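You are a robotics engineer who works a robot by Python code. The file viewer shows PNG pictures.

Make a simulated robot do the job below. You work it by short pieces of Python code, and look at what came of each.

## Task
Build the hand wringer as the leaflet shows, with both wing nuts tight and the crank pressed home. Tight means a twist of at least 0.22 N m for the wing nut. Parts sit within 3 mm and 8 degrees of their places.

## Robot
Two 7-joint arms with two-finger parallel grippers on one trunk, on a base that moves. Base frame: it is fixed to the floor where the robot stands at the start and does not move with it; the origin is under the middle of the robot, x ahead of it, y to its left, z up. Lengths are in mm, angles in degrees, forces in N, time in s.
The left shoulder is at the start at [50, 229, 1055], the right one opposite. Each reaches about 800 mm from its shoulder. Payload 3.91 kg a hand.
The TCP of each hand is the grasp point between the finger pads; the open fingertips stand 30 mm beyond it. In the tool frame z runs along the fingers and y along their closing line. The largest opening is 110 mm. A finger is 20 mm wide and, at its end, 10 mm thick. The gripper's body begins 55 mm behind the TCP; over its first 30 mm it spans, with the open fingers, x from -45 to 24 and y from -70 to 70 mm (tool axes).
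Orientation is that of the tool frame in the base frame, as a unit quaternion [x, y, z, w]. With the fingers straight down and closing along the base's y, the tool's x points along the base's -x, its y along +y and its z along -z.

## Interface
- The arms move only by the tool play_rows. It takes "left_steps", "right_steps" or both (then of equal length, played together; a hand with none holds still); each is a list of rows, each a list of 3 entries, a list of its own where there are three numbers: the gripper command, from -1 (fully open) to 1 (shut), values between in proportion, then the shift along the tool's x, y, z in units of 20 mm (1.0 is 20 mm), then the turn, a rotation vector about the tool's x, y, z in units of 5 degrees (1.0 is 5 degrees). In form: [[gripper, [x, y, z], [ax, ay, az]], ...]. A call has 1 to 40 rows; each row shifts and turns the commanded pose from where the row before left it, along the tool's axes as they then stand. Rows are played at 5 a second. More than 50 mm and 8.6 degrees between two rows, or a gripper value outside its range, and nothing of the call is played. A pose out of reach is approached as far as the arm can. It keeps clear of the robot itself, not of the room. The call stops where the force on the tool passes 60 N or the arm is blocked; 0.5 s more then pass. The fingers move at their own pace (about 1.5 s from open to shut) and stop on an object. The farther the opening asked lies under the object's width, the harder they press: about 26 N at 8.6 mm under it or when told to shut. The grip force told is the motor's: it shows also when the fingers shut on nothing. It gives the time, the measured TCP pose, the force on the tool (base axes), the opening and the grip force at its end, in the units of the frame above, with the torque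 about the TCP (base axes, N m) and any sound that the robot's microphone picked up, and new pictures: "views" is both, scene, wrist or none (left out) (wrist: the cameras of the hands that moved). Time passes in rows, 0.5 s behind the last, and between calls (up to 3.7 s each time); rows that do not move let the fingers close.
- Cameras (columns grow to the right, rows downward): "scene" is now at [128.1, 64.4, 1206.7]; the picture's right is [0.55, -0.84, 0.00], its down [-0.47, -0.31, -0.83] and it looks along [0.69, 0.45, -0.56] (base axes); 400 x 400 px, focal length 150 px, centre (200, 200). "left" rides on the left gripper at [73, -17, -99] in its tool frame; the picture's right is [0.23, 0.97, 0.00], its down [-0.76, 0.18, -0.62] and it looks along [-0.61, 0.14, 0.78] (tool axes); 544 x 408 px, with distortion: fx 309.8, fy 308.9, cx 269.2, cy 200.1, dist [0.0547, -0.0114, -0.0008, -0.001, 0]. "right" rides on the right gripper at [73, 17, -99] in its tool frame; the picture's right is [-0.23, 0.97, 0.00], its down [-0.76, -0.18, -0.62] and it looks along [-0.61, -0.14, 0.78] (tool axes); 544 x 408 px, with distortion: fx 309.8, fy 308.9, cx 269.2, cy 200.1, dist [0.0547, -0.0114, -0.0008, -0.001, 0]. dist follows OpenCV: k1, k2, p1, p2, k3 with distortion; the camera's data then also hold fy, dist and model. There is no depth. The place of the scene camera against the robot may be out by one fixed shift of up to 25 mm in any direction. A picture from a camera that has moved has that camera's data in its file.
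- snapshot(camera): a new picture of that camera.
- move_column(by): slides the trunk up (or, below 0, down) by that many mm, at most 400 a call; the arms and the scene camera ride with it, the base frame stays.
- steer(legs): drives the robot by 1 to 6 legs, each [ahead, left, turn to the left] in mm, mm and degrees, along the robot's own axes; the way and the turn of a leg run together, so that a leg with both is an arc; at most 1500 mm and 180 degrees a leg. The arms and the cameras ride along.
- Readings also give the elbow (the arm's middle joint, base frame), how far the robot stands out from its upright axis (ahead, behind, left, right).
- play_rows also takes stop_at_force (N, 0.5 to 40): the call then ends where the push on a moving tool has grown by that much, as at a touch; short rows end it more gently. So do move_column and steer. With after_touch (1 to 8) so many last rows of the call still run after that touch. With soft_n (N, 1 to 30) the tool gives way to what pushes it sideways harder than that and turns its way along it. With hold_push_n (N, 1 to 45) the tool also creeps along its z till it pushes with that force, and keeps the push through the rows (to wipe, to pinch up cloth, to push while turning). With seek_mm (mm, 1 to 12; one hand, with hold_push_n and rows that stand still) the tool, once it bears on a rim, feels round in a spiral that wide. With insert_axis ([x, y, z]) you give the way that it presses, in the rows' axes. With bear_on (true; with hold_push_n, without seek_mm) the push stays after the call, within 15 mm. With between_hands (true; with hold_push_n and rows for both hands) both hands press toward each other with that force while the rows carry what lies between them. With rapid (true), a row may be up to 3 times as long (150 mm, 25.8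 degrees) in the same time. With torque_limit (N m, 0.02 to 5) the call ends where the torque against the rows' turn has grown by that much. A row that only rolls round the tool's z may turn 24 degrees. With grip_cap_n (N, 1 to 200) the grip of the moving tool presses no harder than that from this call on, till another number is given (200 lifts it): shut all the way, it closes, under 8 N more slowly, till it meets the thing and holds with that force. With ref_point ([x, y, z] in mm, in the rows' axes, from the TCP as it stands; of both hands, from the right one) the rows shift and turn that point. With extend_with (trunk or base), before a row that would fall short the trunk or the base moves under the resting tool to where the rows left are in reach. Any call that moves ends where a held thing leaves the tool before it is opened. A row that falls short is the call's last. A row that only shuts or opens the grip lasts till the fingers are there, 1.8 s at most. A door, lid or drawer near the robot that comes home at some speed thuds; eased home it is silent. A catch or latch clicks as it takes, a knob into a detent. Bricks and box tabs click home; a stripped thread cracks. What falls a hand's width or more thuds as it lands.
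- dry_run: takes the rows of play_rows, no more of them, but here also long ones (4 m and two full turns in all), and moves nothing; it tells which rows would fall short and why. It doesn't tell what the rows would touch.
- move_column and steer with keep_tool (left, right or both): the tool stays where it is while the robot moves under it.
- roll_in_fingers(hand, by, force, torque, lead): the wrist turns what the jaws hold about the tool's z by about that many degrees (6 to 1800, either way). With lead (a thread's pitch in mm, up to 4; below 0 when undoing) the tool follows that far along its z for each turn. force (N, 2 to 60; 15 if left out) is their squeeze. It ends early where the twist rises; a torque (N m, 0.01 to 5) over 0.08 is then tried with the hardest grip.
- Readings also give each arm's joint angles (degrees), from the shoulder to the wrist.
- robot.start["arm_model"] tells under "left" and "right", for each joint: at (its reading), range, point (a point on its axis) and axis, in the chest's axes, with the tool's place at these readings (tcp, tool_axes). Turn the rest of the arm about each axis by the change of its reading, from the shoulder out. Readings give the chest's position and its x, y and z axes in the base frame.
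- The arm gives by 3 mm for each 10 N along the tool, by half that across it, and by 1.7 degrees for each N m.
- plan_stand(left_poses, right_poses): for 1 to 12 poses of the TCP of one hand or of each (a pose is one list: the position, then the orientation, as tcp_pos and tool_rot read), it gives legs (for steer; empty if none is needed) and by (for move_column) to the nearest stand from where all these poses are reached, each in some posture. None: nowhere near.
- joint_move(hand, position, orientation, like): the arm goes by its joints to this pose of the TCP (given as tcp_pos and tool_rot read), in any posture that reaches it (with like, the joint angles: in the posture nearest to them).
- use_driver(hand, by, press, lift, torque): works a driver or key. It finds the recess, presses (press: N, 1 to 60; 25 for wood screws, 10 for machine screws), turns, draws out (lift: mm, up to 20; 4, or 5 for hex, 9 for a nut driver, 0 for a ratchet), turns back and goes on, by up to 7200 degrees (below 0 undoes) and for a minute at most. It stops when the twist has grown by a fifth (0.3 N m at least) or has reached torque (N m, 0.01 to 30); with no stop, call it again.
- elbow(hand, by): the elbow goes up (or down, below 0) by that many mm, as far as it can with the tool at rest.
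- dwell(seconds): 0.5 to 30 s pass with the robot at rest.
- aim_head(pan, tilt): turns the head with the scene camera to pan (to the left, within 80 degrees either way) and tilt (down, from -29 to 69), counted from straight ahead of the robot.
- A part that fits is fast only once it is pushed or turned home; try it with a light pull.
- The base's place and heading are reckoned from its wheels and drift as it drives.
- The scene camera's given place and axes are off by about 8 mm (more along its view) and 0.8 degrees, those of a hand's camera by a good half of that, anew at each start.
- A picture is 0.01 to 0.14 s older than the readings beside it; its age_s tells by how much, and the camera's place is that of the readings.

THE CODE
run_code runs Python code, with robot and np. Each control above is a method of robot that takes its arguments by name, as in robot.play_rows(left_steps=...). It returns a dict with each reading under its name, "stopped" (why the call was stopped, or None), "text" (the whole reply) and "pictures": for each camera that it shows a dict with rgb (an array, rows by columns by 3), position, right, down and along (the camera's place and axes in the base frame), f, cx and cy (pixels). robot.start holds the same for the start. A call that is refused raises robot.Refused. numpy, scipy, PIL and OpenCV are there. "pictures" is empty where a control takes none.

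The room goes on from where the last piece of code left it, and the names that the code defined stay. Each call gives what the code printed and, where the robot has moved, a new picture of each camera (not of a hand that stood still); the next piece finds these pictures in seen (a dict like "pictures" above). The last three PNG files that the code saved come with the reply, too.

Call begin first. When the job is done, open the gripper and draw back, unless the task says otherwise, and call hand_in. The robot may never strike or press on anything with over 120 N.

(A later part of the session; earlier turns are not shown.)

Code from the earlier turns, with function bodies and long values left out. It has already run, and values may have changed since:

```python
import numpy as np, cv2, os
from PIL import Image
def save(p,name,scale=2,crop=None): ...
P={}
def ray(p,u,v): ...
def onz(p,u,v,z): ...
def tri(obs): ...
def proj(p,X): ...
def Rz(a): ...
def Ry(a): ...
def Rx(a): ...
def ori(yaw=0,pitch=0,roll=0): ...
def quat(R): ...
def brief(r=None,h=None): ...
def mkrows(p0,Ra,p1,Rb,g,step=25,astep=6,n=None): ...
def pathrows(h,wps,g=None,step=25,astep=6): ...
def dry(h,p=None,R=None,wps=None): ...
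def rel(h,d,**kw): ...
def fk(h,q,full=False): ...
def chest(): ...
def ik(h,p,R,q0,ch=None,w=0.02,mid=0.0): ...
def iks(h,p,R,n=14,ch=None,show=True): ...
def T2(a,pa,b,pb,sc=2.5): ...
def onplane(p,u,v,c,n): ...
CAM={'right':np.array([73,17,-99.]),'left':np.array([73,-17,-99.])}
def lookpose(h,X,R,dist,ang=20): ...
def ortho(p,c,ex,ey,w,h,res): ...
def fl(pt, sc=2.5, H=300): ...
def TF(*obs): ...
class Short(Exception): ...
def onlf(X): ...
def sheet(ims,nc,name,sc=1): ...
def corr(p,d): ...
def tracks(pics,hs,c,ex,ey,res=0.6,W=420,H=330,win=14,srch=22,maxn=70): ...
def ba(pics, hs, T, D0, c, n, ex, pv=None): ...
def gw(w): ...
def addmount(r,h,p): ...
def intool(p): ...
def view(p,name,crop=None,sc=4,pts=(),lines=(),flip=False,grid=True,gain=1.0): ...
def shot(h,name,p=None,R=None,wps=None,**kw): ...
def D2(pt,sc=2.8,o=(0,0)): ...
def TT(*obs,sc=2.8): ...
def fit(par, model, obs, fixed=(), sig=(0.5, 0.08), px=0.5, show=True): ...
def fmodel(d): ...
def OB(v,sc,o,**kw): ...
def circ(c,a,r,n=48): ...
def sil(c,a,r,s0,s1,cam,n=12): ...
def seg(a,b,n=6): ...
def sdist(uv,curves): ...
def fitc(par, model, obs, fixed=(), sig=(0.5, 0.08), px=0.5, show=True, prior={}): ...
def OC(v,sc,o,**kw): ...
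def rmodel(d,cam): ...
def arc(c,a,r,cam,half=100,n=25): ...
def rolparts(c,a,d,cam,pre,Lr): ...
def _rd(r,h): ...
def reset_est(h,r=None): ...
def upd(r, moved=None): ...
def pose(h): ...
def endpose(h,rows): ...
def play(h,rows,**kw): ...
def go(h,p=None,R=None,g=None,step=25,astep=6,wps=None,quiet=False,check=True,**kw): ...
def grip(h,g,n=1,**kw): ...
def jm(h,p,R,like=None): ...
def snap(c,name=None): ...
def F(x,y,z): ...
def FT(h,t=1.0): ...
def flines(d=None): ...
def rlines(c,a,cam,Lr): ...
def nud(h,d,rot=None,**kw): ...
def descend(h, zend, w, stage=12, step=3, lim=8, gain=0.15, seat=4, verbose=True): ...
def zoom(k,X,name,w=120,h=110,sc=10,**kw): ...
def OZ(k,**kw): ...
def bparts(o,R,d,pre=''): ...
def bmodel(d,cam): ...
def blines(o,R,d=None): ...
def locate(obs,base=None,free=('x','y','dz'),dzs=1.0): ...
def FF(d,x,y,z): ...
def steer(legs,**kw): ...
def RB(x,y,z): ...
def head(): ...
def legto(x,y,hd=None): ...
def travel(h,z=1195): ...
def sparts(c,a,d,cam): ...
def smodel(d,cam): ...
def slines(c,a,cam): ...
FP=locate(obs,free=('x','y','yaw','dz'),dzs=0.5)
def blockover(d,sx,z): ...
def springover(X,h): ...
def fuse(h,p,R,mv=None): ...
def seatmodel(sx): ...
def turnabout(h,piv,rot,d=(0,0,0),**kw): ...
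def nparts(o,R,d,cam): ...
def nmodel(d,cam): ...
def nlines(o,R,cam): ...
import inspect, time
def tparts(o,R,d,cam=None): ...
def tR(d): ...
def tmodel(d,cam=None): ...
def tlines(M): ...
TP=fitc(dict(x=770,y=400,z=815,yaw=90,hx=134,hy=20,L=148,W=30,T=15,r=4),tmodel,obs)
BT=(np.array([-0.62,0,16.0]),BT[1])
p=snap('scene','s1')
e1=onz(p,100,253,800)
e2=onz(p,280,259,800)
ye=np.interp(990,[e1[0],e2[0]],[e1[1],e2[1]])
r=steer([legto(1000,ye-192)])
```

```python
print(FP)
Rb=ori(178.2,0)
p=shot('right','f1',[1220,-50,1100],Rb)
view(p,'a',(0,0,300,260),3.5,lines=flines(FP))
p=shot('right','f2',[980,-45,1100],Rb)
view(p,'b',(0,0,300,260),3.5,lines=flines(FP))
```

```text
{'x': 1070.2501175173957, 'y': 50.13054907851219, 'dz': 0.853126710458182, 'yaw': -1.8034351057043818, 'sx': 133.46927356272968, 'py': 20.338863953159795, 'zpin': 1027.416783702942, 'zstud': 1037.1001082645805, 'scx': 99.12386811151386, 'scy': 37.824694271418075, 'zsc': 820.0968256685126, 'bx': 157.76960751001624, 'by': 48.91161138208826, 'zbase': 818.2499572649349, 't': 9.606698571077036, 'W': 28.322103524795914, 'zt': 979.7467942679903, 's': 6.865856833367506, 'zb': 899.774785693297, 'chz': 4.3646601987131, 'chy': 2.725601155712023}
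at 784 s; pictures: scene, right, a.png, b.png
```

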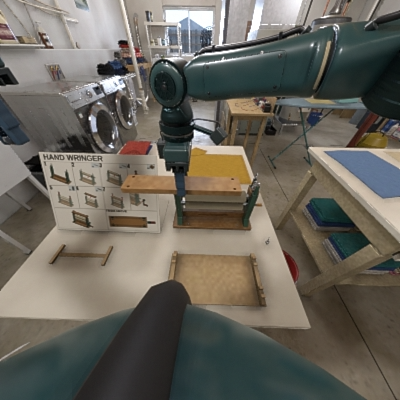

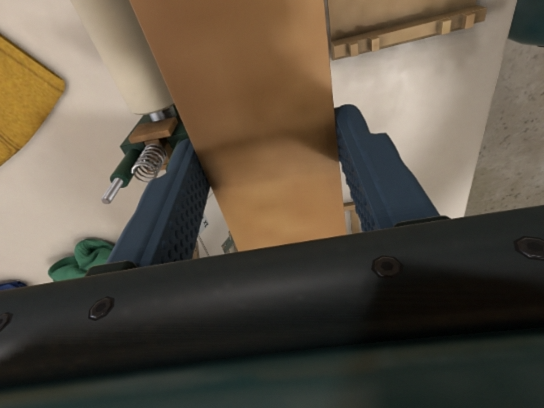

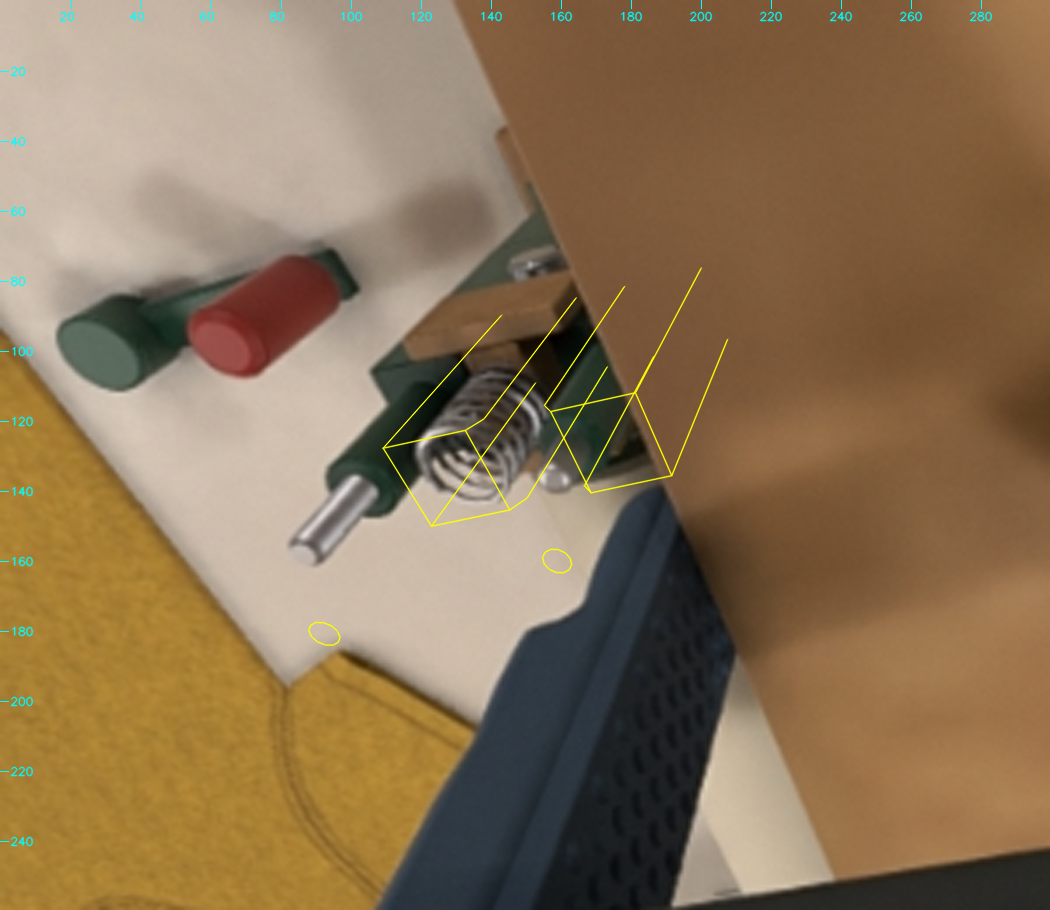

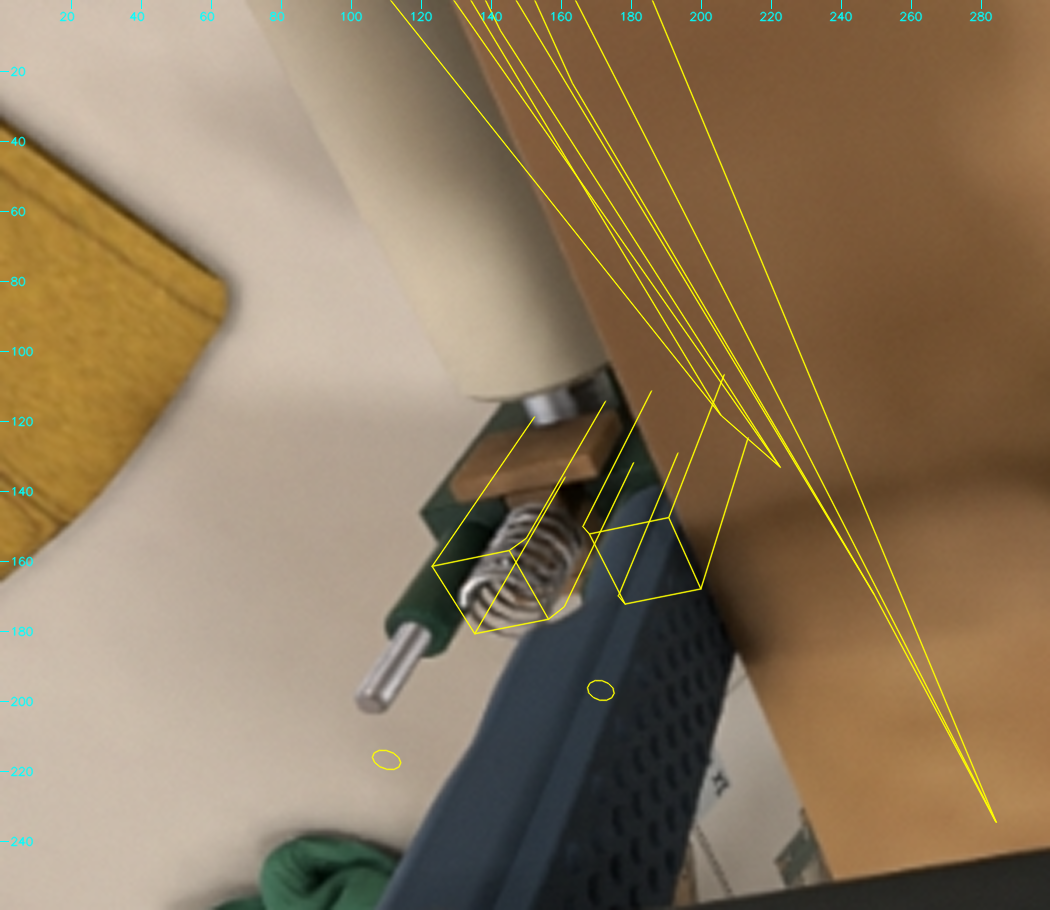

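```python
FP0=dict(FP);FP['x']+=14;FP['sx']=134.3
def sideF(d,S_):
    M=fmodel(d);L=[]
    for F_ in 'FB':
        t=M[S_+F_+'tip'];L.append(circ(t,np.array([0,0,1.]),3));L.append(circ(np.array([t[0],t[1],1014.5+d['dz']]),np.array([0,0,1.]),6.5))
        L.append(np.array([M[S_+F_+k] for k in('otop','itop','ich1','och1','otop')]))
    return L
shot('right','f3',[940,-62,1085],Rb)
shot('right','f4',[1025,-66,1085],Rb)
shot('right','f5',[1200,-70,1085],Rb)
shot('right','f6',[1290,-72,1085],Rb)
ims=[]
for k,S_ in(('f3','L'),('f4','L'),('f5','R'),('f6','R')):
    M=fmodel(FP);X=(M[S_+'Ftip']+M[S_+'Btip'])/2-[0,0,18]
    ims.append(zoom(k,X,None,w=120,h=110,sc=5,lines=sideF(FP,S_)))
Image.fromarray(np.vstack([np.hstack(ims[:2]),np.hstack(ims[2:])])).save('a.png')
```

```text
at 792 s; pictures: scene, right, a.png
```

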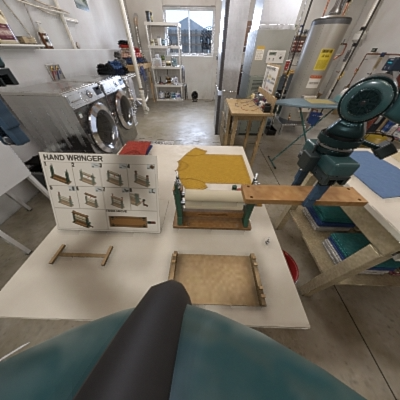

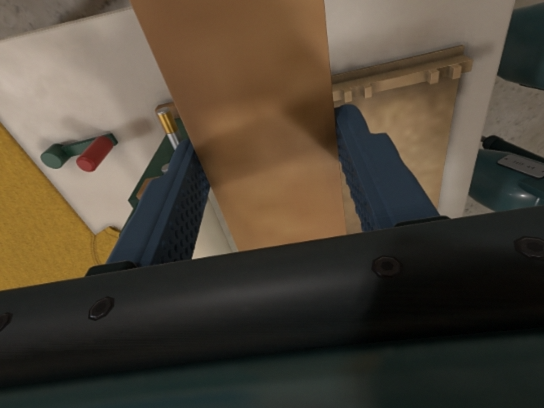

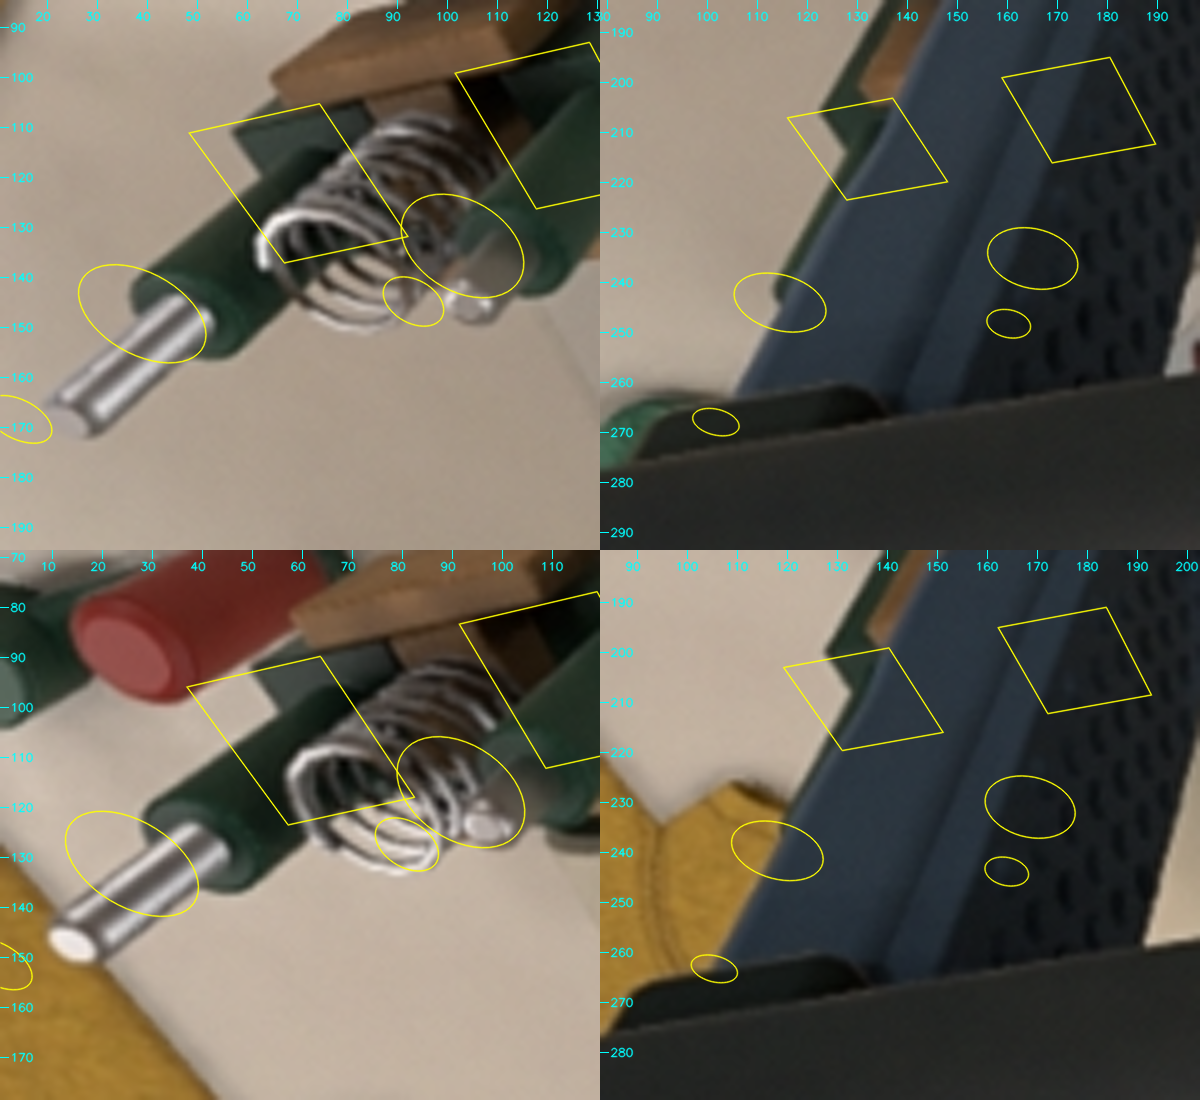

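```python
obs=OZ('f3',LBtip=(66,420),LFtip=(467,301),LBitop=(232,130))+OZ('f5',RBtip=(73,393),RFtip=(487,276),RBotop=(250,117))+OC('f1',3.5,(0,0),RBtip=(305,553),RFtip=(555,480),RBotop=(369,371))+OC('f2',3.5,(0,0),LBtip=(372,701),LBitop=(419,512))
FP=locate(obs,free=('x','y','yaw','dz','sx'),dzs=0.5)
Rb=ori(180+FP['yaw'],0)
shot('right','f7',wps=[(np.array([1220,-60,1120.]),Rb),(F(120,105,1110),Rb)])
shot('right','f8',F(-150,112,1130),Rb)
ims=[]
for k,S_ in(('f3','L'),('f8','L'),('f5','R'),('f7','R')):
    M=fmodel(FP);X=(M[S_+'Ftip']+M[S_+'Btip'])/2-[0,0,18]
    ims.append(zoom(k,X,None,w=120,h=110,sc=5,lines=sideF(FP,S_)))
Image.fromarray(np.vstack([np.hstack(ims[:2]),np.hstack(ims[2:])])).save('a.png')
```

```text
x=1083.40(0.20), y=44.05(0.46), dz=-0.04(0.54), yaw=-2.48(0.06), sx=134.89(0.11)
rms px 0.96 [('f1', 'RBtip', [2.3, -0.6]), ('f1', 'RBotop', [2.0, -0.0]), ('f5', 'RFtip', [-1.5, 0.6])]
Traceback (most recent call last):
  File "code125", line 5, in <module>
    shot('right','f8',F(-150,112,1130),Rb)
    ~~~~^^^^^^^^^^^^^^^^^^^^^^^^^^^^^^^^^^
  File "code30", line 3, in shot
    go(h,p,R,wps=wps,quiet=True,**kw); upd(robot.dwell(seconds=0.5)); return snap(h,name)
    ~~^^^^^^^^^^^^^^^^^^^^^^^^^^^^^^^
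  File "code37", line 39, in go
    if 'short' in t: raise Short(t)
                     ^^^^^^^^^^^^^^
Short: right hand would fall short: row 3, 4, 5, 6, 7 (row 3: the arm is stretched; short by 35.0 mm and 0.0 degrees; no clear posture reaches the last pose from here; it does with the base 200.0 mm ahead and 0.0 to the left; with extend_with the robot looks for a place from which the rows are in reach)
at 795 s; pictures: scene, right
```

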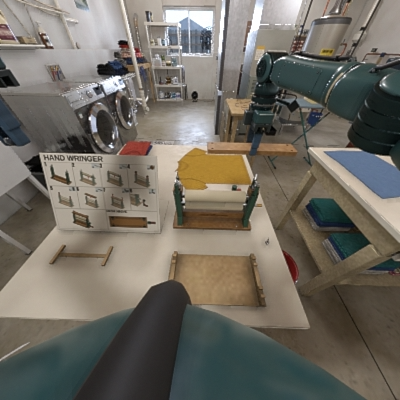

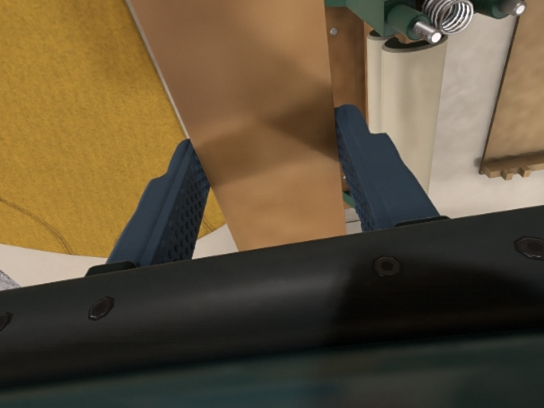

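```python
view(P['f7'],'a',(380,0,544,90),6,lines=sideF(FP,'R'))
def barpose(dz,dx=0,dy=0):
    # TCP for the bar's underside at height dz over the frame centre
    R=ori(180+FP['yaw'],0);top=F(dx,dy,dz+TP['T'])
    return top-R@BT[0],R
pp,Rb=barpose(1037.1+22);print(pp)
r=go('right',wps=[(pp+[60,20,20],Rb),(pp,Rb)],step=15)
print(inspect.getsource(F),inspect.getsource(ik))
```

```text
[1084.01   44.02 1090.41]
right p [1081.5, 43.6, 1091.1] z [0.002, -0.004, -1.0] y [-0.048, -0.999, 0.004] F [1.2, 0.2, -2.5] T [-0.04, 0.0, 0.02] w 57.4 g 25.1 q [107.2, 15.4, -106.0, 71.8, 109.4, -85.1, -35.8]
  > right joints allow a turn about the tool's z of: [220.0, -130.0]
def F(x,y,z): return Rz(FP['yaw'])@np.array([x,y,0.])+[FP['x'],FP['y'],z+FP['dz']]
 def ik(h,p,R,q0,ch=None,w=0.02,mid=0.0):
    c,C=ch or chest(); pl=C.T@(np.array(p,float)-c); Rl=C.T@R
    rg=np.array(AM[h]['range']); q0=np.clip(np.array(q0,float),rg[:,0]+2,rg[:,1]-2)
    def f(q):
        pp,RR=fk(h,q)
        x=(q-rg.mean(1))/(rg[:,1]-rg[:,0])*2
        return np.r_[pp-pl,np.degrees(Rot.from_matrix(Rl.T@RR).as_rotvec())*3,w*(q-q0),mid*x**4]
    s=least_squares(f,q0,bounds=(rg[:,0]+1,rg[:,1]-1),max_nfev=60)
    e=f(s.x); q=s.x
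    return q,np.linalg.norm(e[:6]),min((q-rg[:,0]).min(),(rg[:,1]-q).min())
at 798 s; pictures: scene, right, a.png
```

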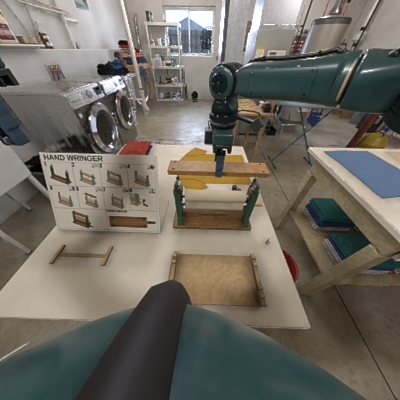

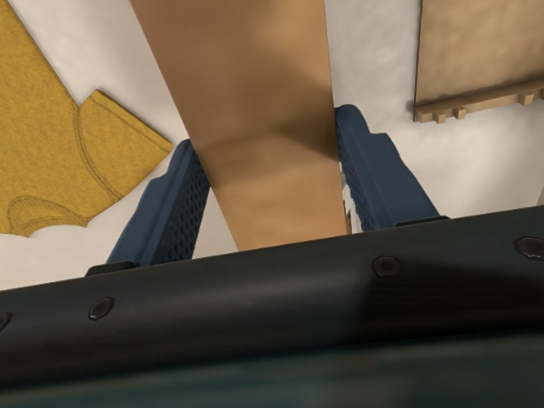

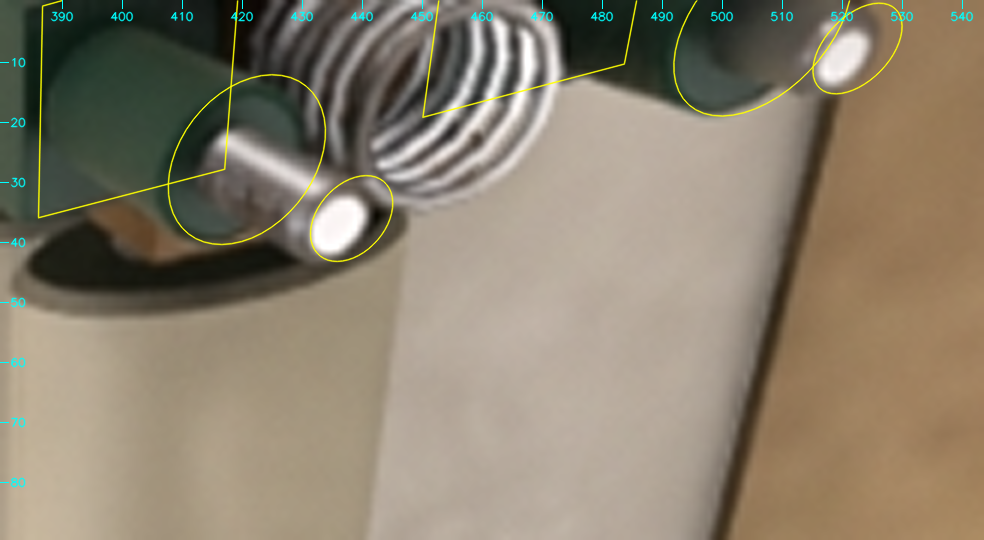

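```python
obs+=OC('f7',6,(380,0),RBtip=(339,224),RFtip=(842,56))
FP=locate(obs,free=('x','y','yaw','dz','sx'),dzs=0.5)
pp,Rb=barpose(1037.1+8)
r=go('right',pp,Rb,step=4,stop_at_force=8);upd(robot.dwell(seconds=0.5));print(pp,pose('right')[0])
R1=ori(88,50);X=F(-134,0,1030)
p1=lookpose('left',X,R1,230,ang=18);print(p1)
p=shot('left','g1',wps=[(np.array([880,-130,1170.]),ori(88,30)),(p1,R1)]);brief(None,'left')
def barM(): 
    pc,Rc=pose('right');return tparts(pc+Rc@BT[0],Rc@BT[1],TP)
zoom('g1',X,'a',w=200,h=180,sc=5,lines=sideF(FP,'L')+tlines(barM())[4:7])
```

```text
x=1083.13(0.11), y=44.63(0.13), dz=-0.74(0.19), yaw=-2.47(0.06), sx=134.87(0.10)
rms px 0.86 [('f1', 'RBtip', [2.2, -0.6]), ('f1', 'RBotop', [1.9, 0.2]), ('f3', 'LBtip', [0.9, -1.2]), ('f5', 'RFtip', [-1.6, 0.7])]
right p [1083.7, 44.0, 1074.8] z [0.004, -0.004, -1.0] y [-0.05, -0.999, 0.004] F [1.1, -0.2, -1.2] T [0.01, -0.02, 0.0] w 57.4 g 25.3 q [106.3, 15.4, -107.5, 72.0, 109.1, -83.0, -36.0]
  > right joints allow a turn about the tool's z of: [220.0, -130.0]
[1083.75   44.6  1075.7 ] [1083.72   44.29 1075.31]
[ 956.87  -38.84 1107.07]
left p [956.5, -39.0, 1107.3] z [0.029, 0.762, -0.647] y [-0.999, 0.037, -0.002] F [-0.7, 0.2, 0.9] T [0.03, -0.02, 0.0] w 12.3 g 9.1 q [124.5, 20.5, -119.5, 127.4, 56.0, -72.9, 115.9]
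at 804 s; pictures: scene, right, left, a.png
```

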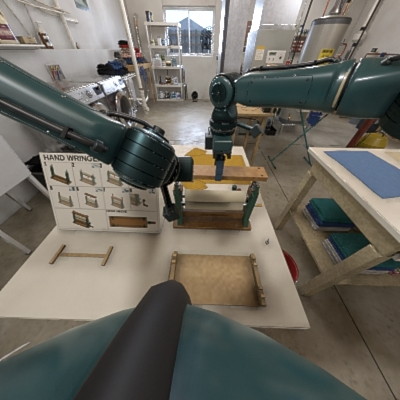

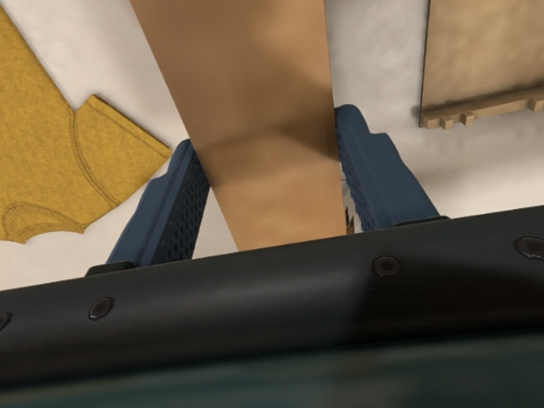

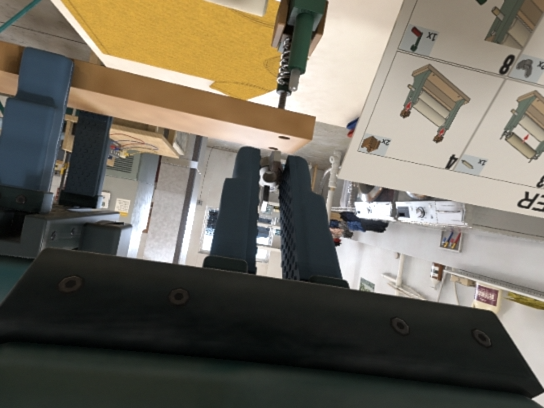

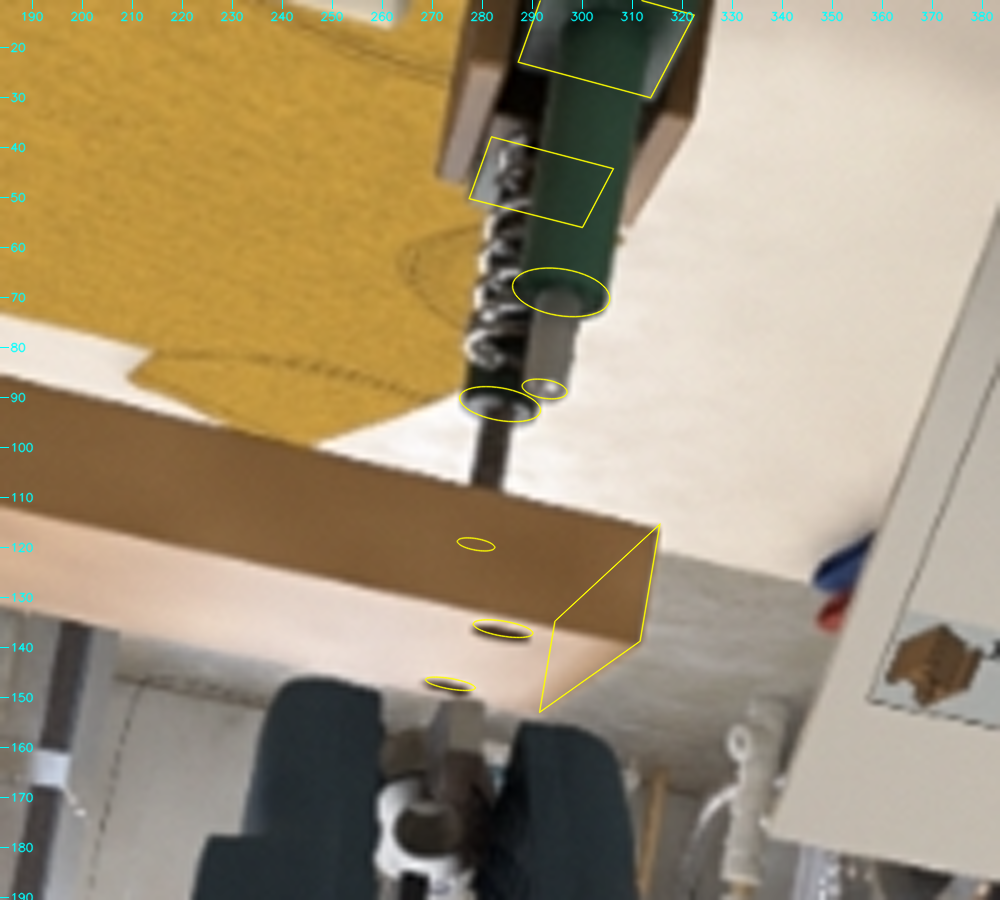

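```python
R2=ori(-2,48);X=F(-134,0,1030)
p2=lookpose('left',X,R2,235,ang=17);print(p2, p2+R2@CAM['left'])
p=shot('left','g2',wps=[(np.array([900,-60,1150.]),ori(45,48)),(p2+[0,0,15],R2),(p2,R2)]);brief(None,'left')
def barL(M,E):
    L=[np.array([M[E+'nc'],M[E+'fc'],M[E+'fb'],M[E+'nb'],M[E+'nc']])]
    for Sd in 'nf': L+=M[E+Sd+'o']+M[E+Sd+'uo']
    return L
zoom('g2',X,'a',w=200,h=180,sc=5,lines=sideF(FP,'L')+sideF(FP,'R')+barL(barM(),'A')+barL(barM(),'B'))
```

```text
[ 859.9    42.2  1115.85] [ 736.96   29.48 1127.85]
left p [860.1, 43.4, 1116.3] z [0.745, -0.019, -0.667] y [0.029, 1.0, 0.004] F [0.9, -0.2, 0.0] T [0.0, 0.01, 0.01] w 12.3 g 8.8 q [101.1, 48.3, -101.9, 82.5, 141.5, -63.9, -68.4]
at 808 s; pictures: scene, left, a.png
```

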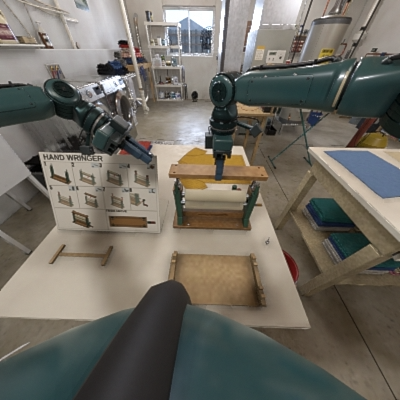

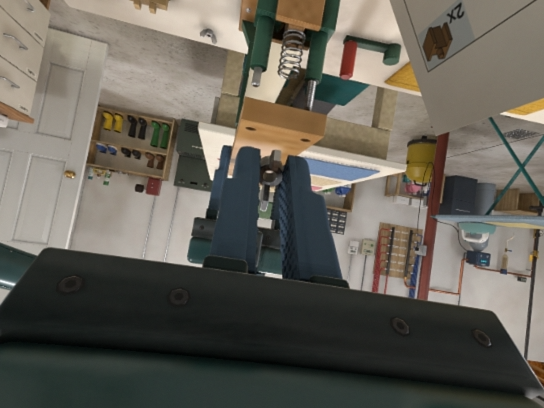

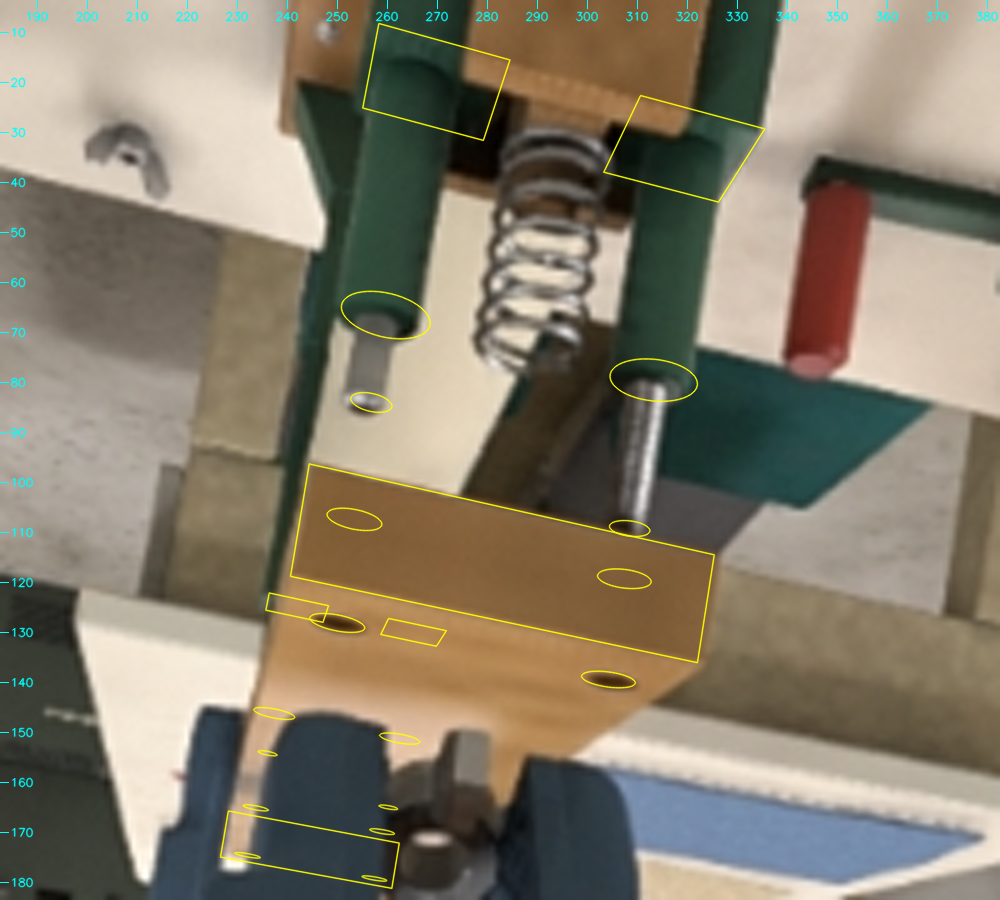

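```python
R3=ori(50,55);X=F(134,-10,1030)
p3=lookpose('left',X,R3,270,ang=19);print(p3, p3+R3@CAM['left'])
p=shot('left','g3',wps=[(np.array([880,-80,1150.]),ori(35,50)),(np.array([1000,-110,1120.]),R3),(p3,R3)]);brief(None,'left')
zoom('g3',X,'a',w=180,h=160,sc=6,lines=sideF(FP,'R')+barL(barM(),'B'))
```

```text
[1141.91  -84.31 1106.15] [1075.89 -189.43 1103.14]
left p [1141.1, -86.6, 1105.3] z [0.528, 0.627, -0.573] y [-0.765, 0.644, 0.0] F [0.6, 0.4, 0.1] T [-0.03, 0.0, 0.01] w 12.3 g 9.3 q [107.8, 7.3, -104.7, 117.6, 40.7, -61.5, 93.8]
at 813 s; pictures: scene, left, a.png
```

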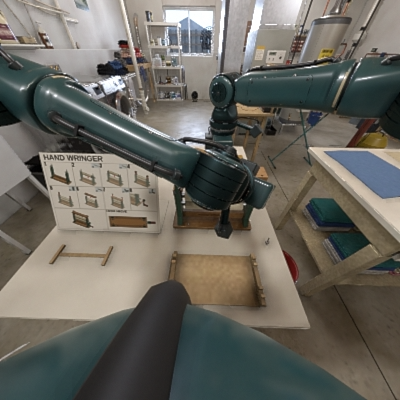

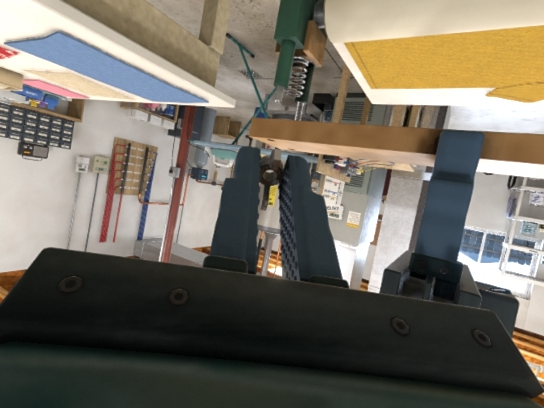

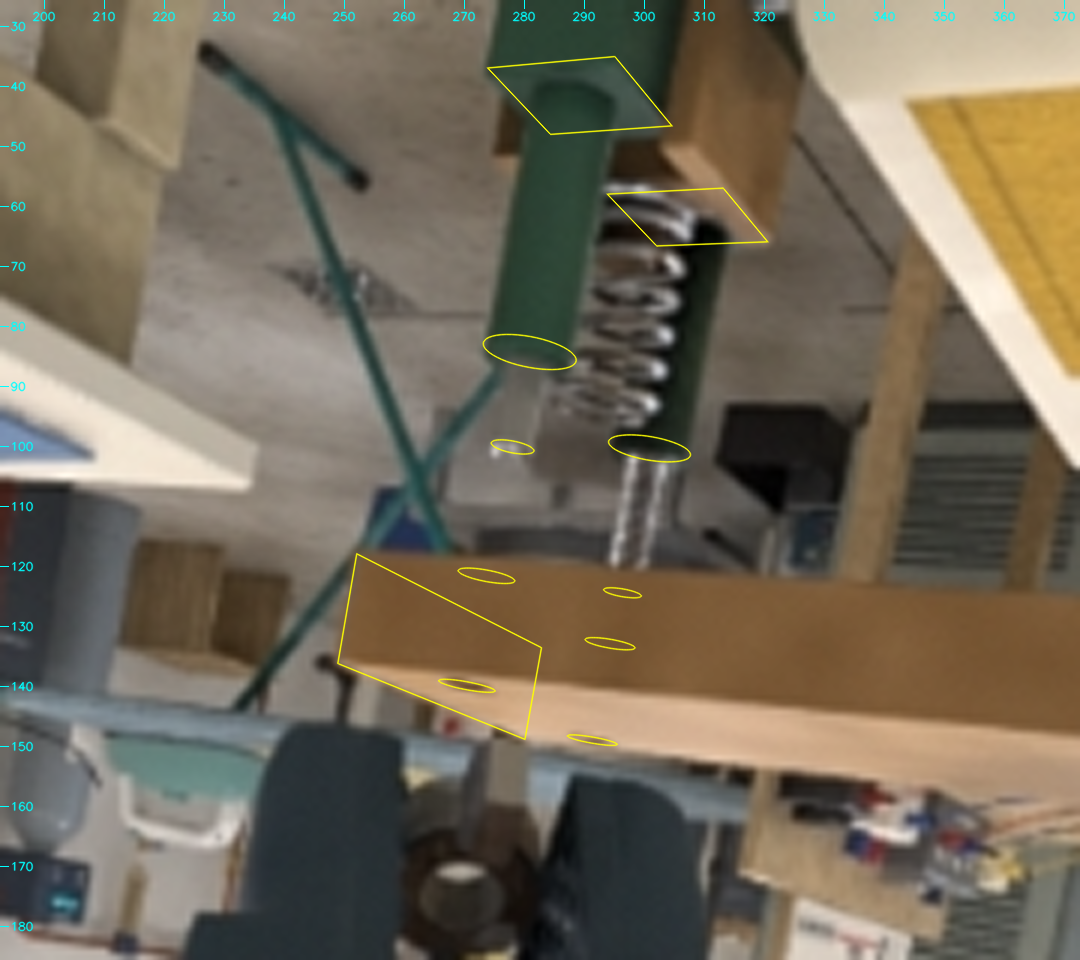

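```python
view(P['g3'],'a',(240,70,330,160),12,gain=1.3)
view(P['g1'],'b',(255,60,335,160),11,gain=1.3)
view(P['g2'],'c',(230,55,335,150),11,gain=1.3)
```

```text
at 813 s; pictures: a.png, b.png, c.png
```

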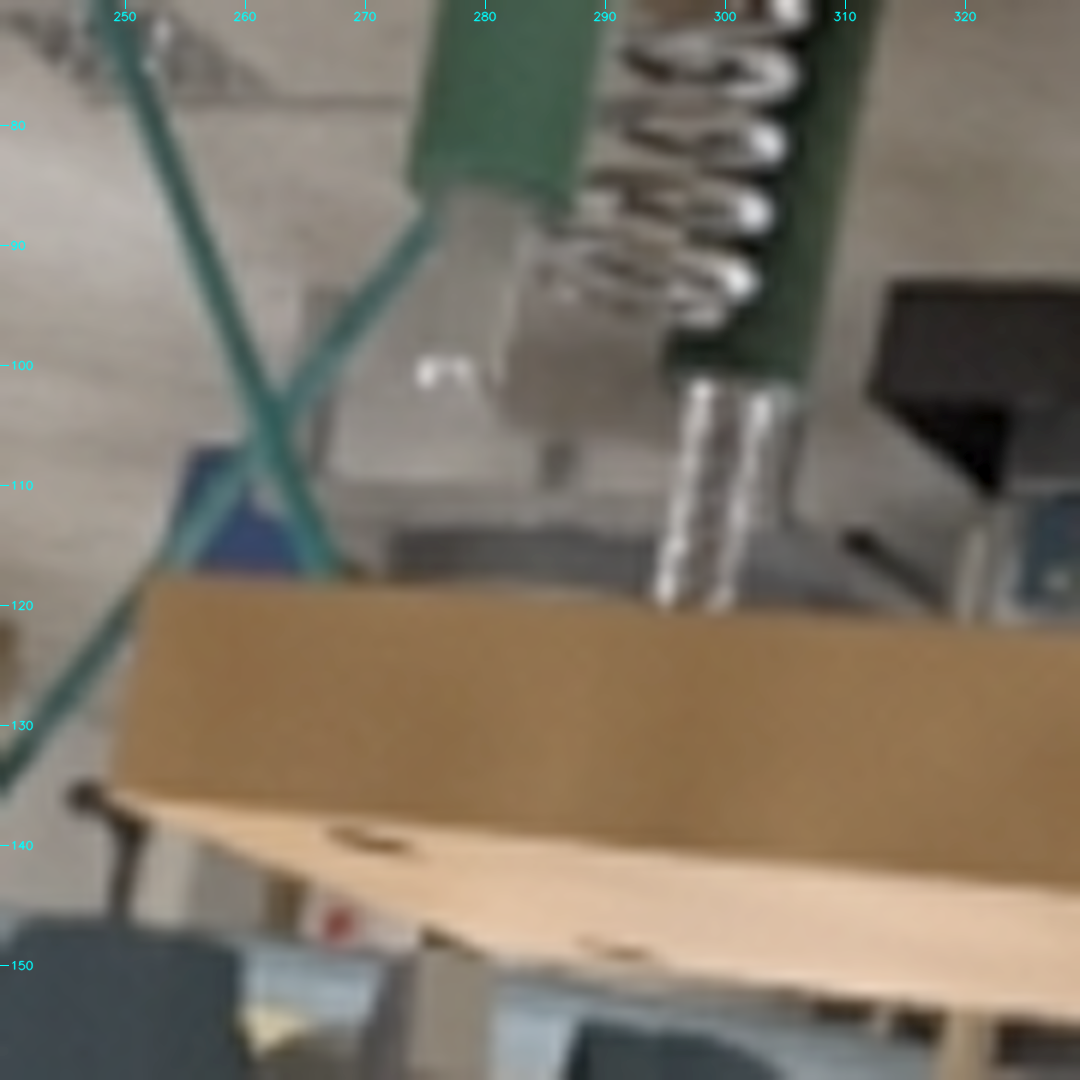

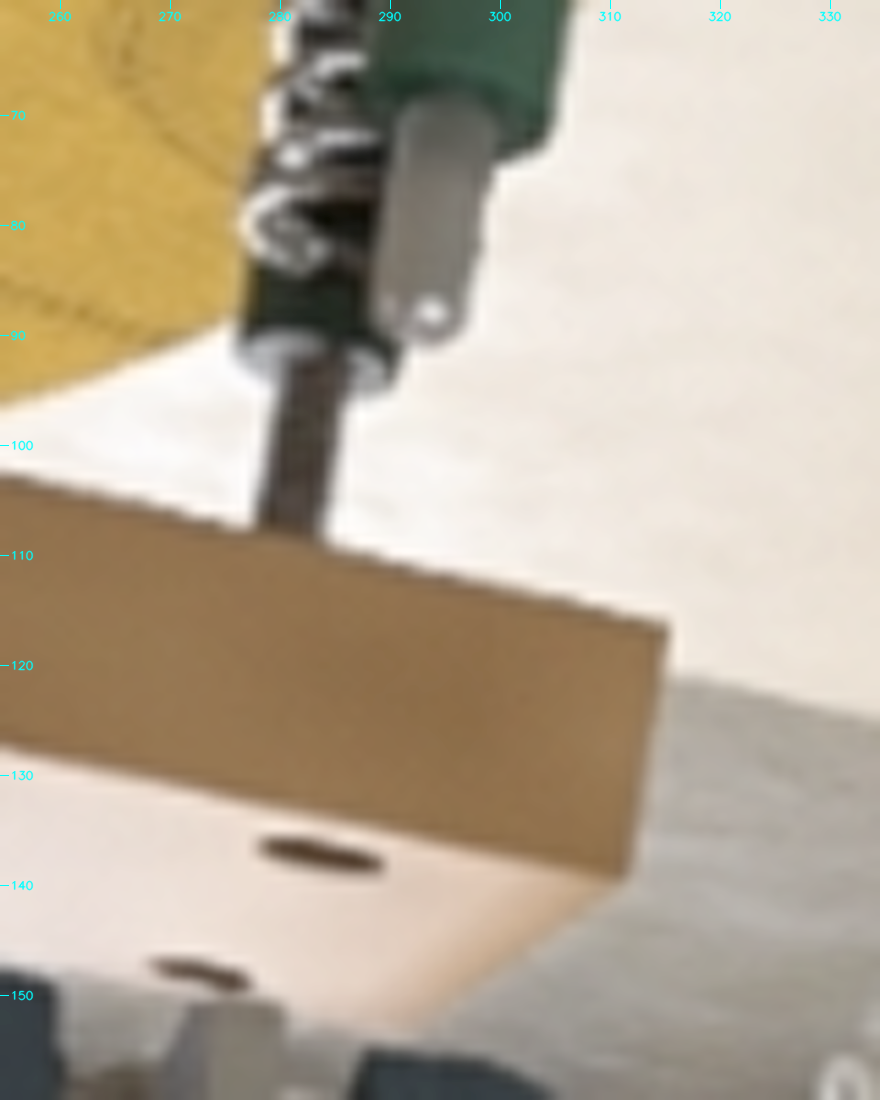

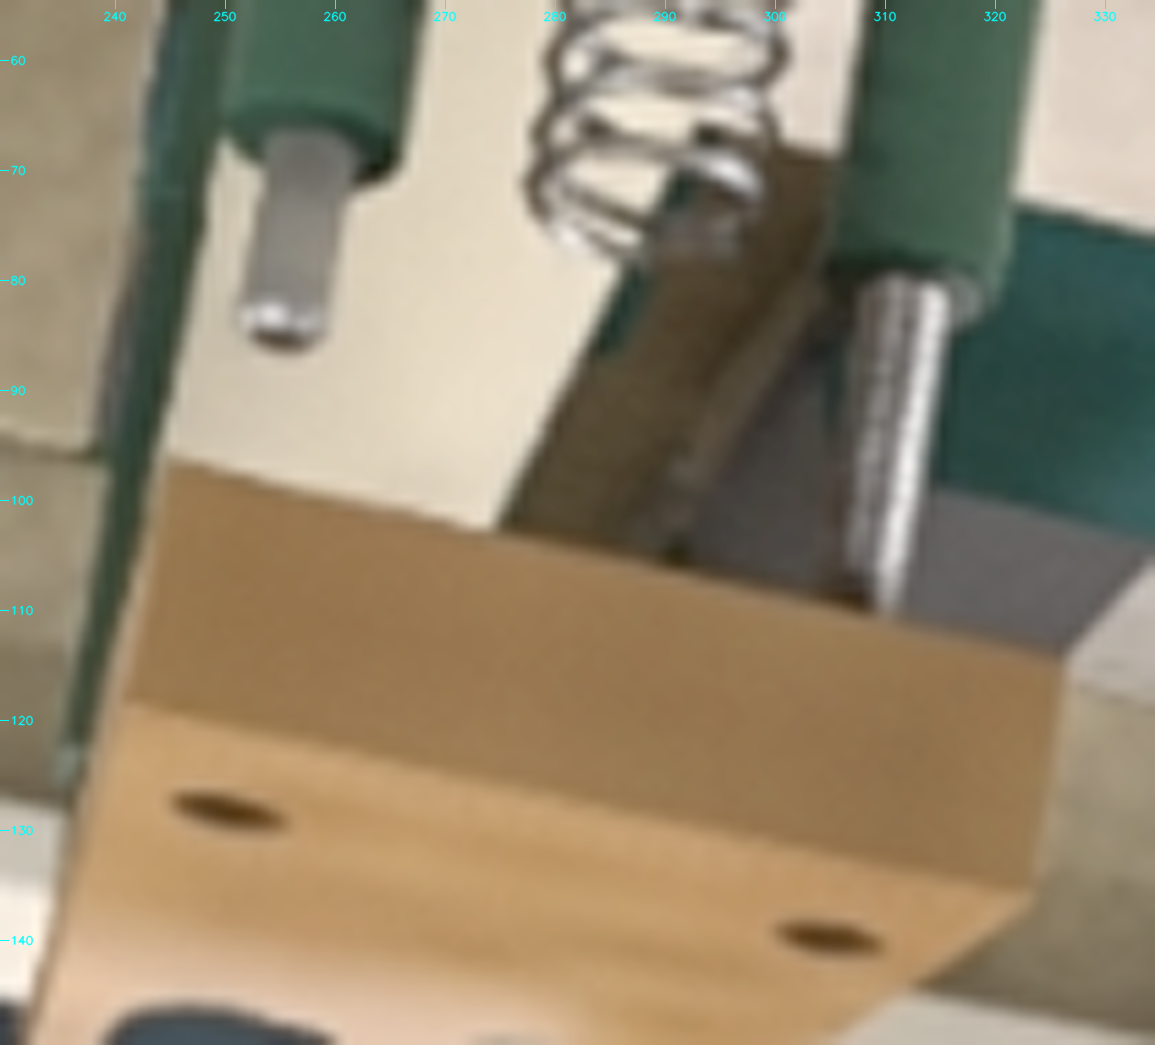

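```python
def jmodel(d,cam=None):
    f=dict(FP);f.update(x=d['fx'],y=d['fy'],yaw=d['fyaw'],dz=d['fdz'],sx=d['hx'],py=d['hy']);M=fmodel(f)
    for k in('LF','LB','RF','RB'): t=M[k+'tip'];M[k+'ax']=[np.array([t-[0,0,70],t-[0,0,30],t+[0,0,10]])]
    t=dict(TP);t.update({k:d[k] for k in('x','y','z','yaw','ry','hx','hy','L','W','T')});M.update(tmodel(t));return M
o3=OC('g3',12,(240,70),Bnh=(372,841),Bfh=(616,948),Bnc=(104,792),Bnb=(148,573),RFax=[(509,100)],RBax=[(731,400),(694,590)],RFtip=(455,380),ntop=[(1070,888)],nbot=[(1070,640)])
o1=OC('g1',11,(255,60),Anh=(322,855),Afh=(202,975),Anc=(630,880),Anb=(671,623),LFtip=(422,325),LBax=[(311,390),(291,525)],LFax=[(443,180)],nbot=[(5,468)],ntop=[(5,745)])
o2=OC('g2',11,(230,55),Anh=(229,811),Afh=(828,938),Anc=(122,701),Anb=(165,455),Afb=(1068,659),Afc=(1032,894),LFtip=(281,337),LFax=[(305,200)],LBax=[(898,330),(881,540)],ntop=[(30,1040)])
pc,Rc=pose('right');c=pc+Rc@BT[0]
J=dict(fx=FP['x'],fy=FP['y'],fyaw=FP['yaw'],fdz=FP['dz'],x=c[0],y=c[1],z=c[2],yaw=180+FP['yaw'],ry=0,**{k:TP[k] for k in('hx','hy','L','W','T')})
J=fitc(J,jmodel,o1+o2+o3,px=0.3,prior=dict(hx=(134.8,0.2),hy=(20.4,0.1),L=(151.35,0.3),W=(28.5,0.2),T=(15.3,0.5),fyaw=(FP['yaw'],0.15),yaw=(180+FP['yaw'],0.2)))
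M=jmodel(J)
for a,b in(('LF','An'),('LB','Af'),('RF','Bn'),('RB','Bf')): print(a,M[b+'u']-M[a+'tip'])
```

```text
fx=1082.62(0.48), fy=43.67(0.59), fyaw=-2.49(0.11), fdz=0.47(0.43), x=1082.90(0.47), y=44.37(0.58), z=1059.60(0.38), yaw=177.12(0.12), ry=0.06(0.07), hx=134.73(0.17), hy=20.45(0.08), L=151.56(0.21), W=28.76(0.12), T=15.34(0.12)
rms px 0.28 []
LF [ 0.21  1.63 16.24]
LB [0.49 1.61 6.55]
RF [ 0.12 -0.22 16.53]
RB [ 0.4  -0.23  6.85]
at 813 s; pictures: none, as the robot has not moved
```

```python
r=nud('right',[-0.3,-0.7,-4.0],rot=[0,0,0.38],step=2,stop_at_force=8);print(r['stopped'],FT('right',0.6))
p=shot('left','g4',p3,R3)
p=shot('left','g5',wps=[(np.array([1000,-110,1120.]),R3),(np.array([880,-80,1150.]),ori(35,50)),(p2+[0,0,15],R2),(p2,R2)])
def jl(M):
    L=[]
    for k in('LF','LB','RF','RB'): L+=M[k+'ax']+[circ(M[k+'tip'],np.array([0,0,1.]),2.1)]
    for E in 'AB': L+=barL(M,E)
    return L
J2=dict(J);J2['x']-=0.3;J2['y']-=0.7;J2['z']-=4;J2['yaw']+=0.38
view(P['g4'],'a',(240,70,330,160),12,gain=1.3,lines=jl(jmodel(J2)))
view(P['g5'],'c',(230,55,335,150),11,gain=1.3,lines=jl(jmodel(J2)))
```

```text
None (array([-0.5,  0.1, -2.7]), array([ 0.01,  0.02, -0.02]))
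at 820 s; pictures: scene, right, left, a.png, c.png
```

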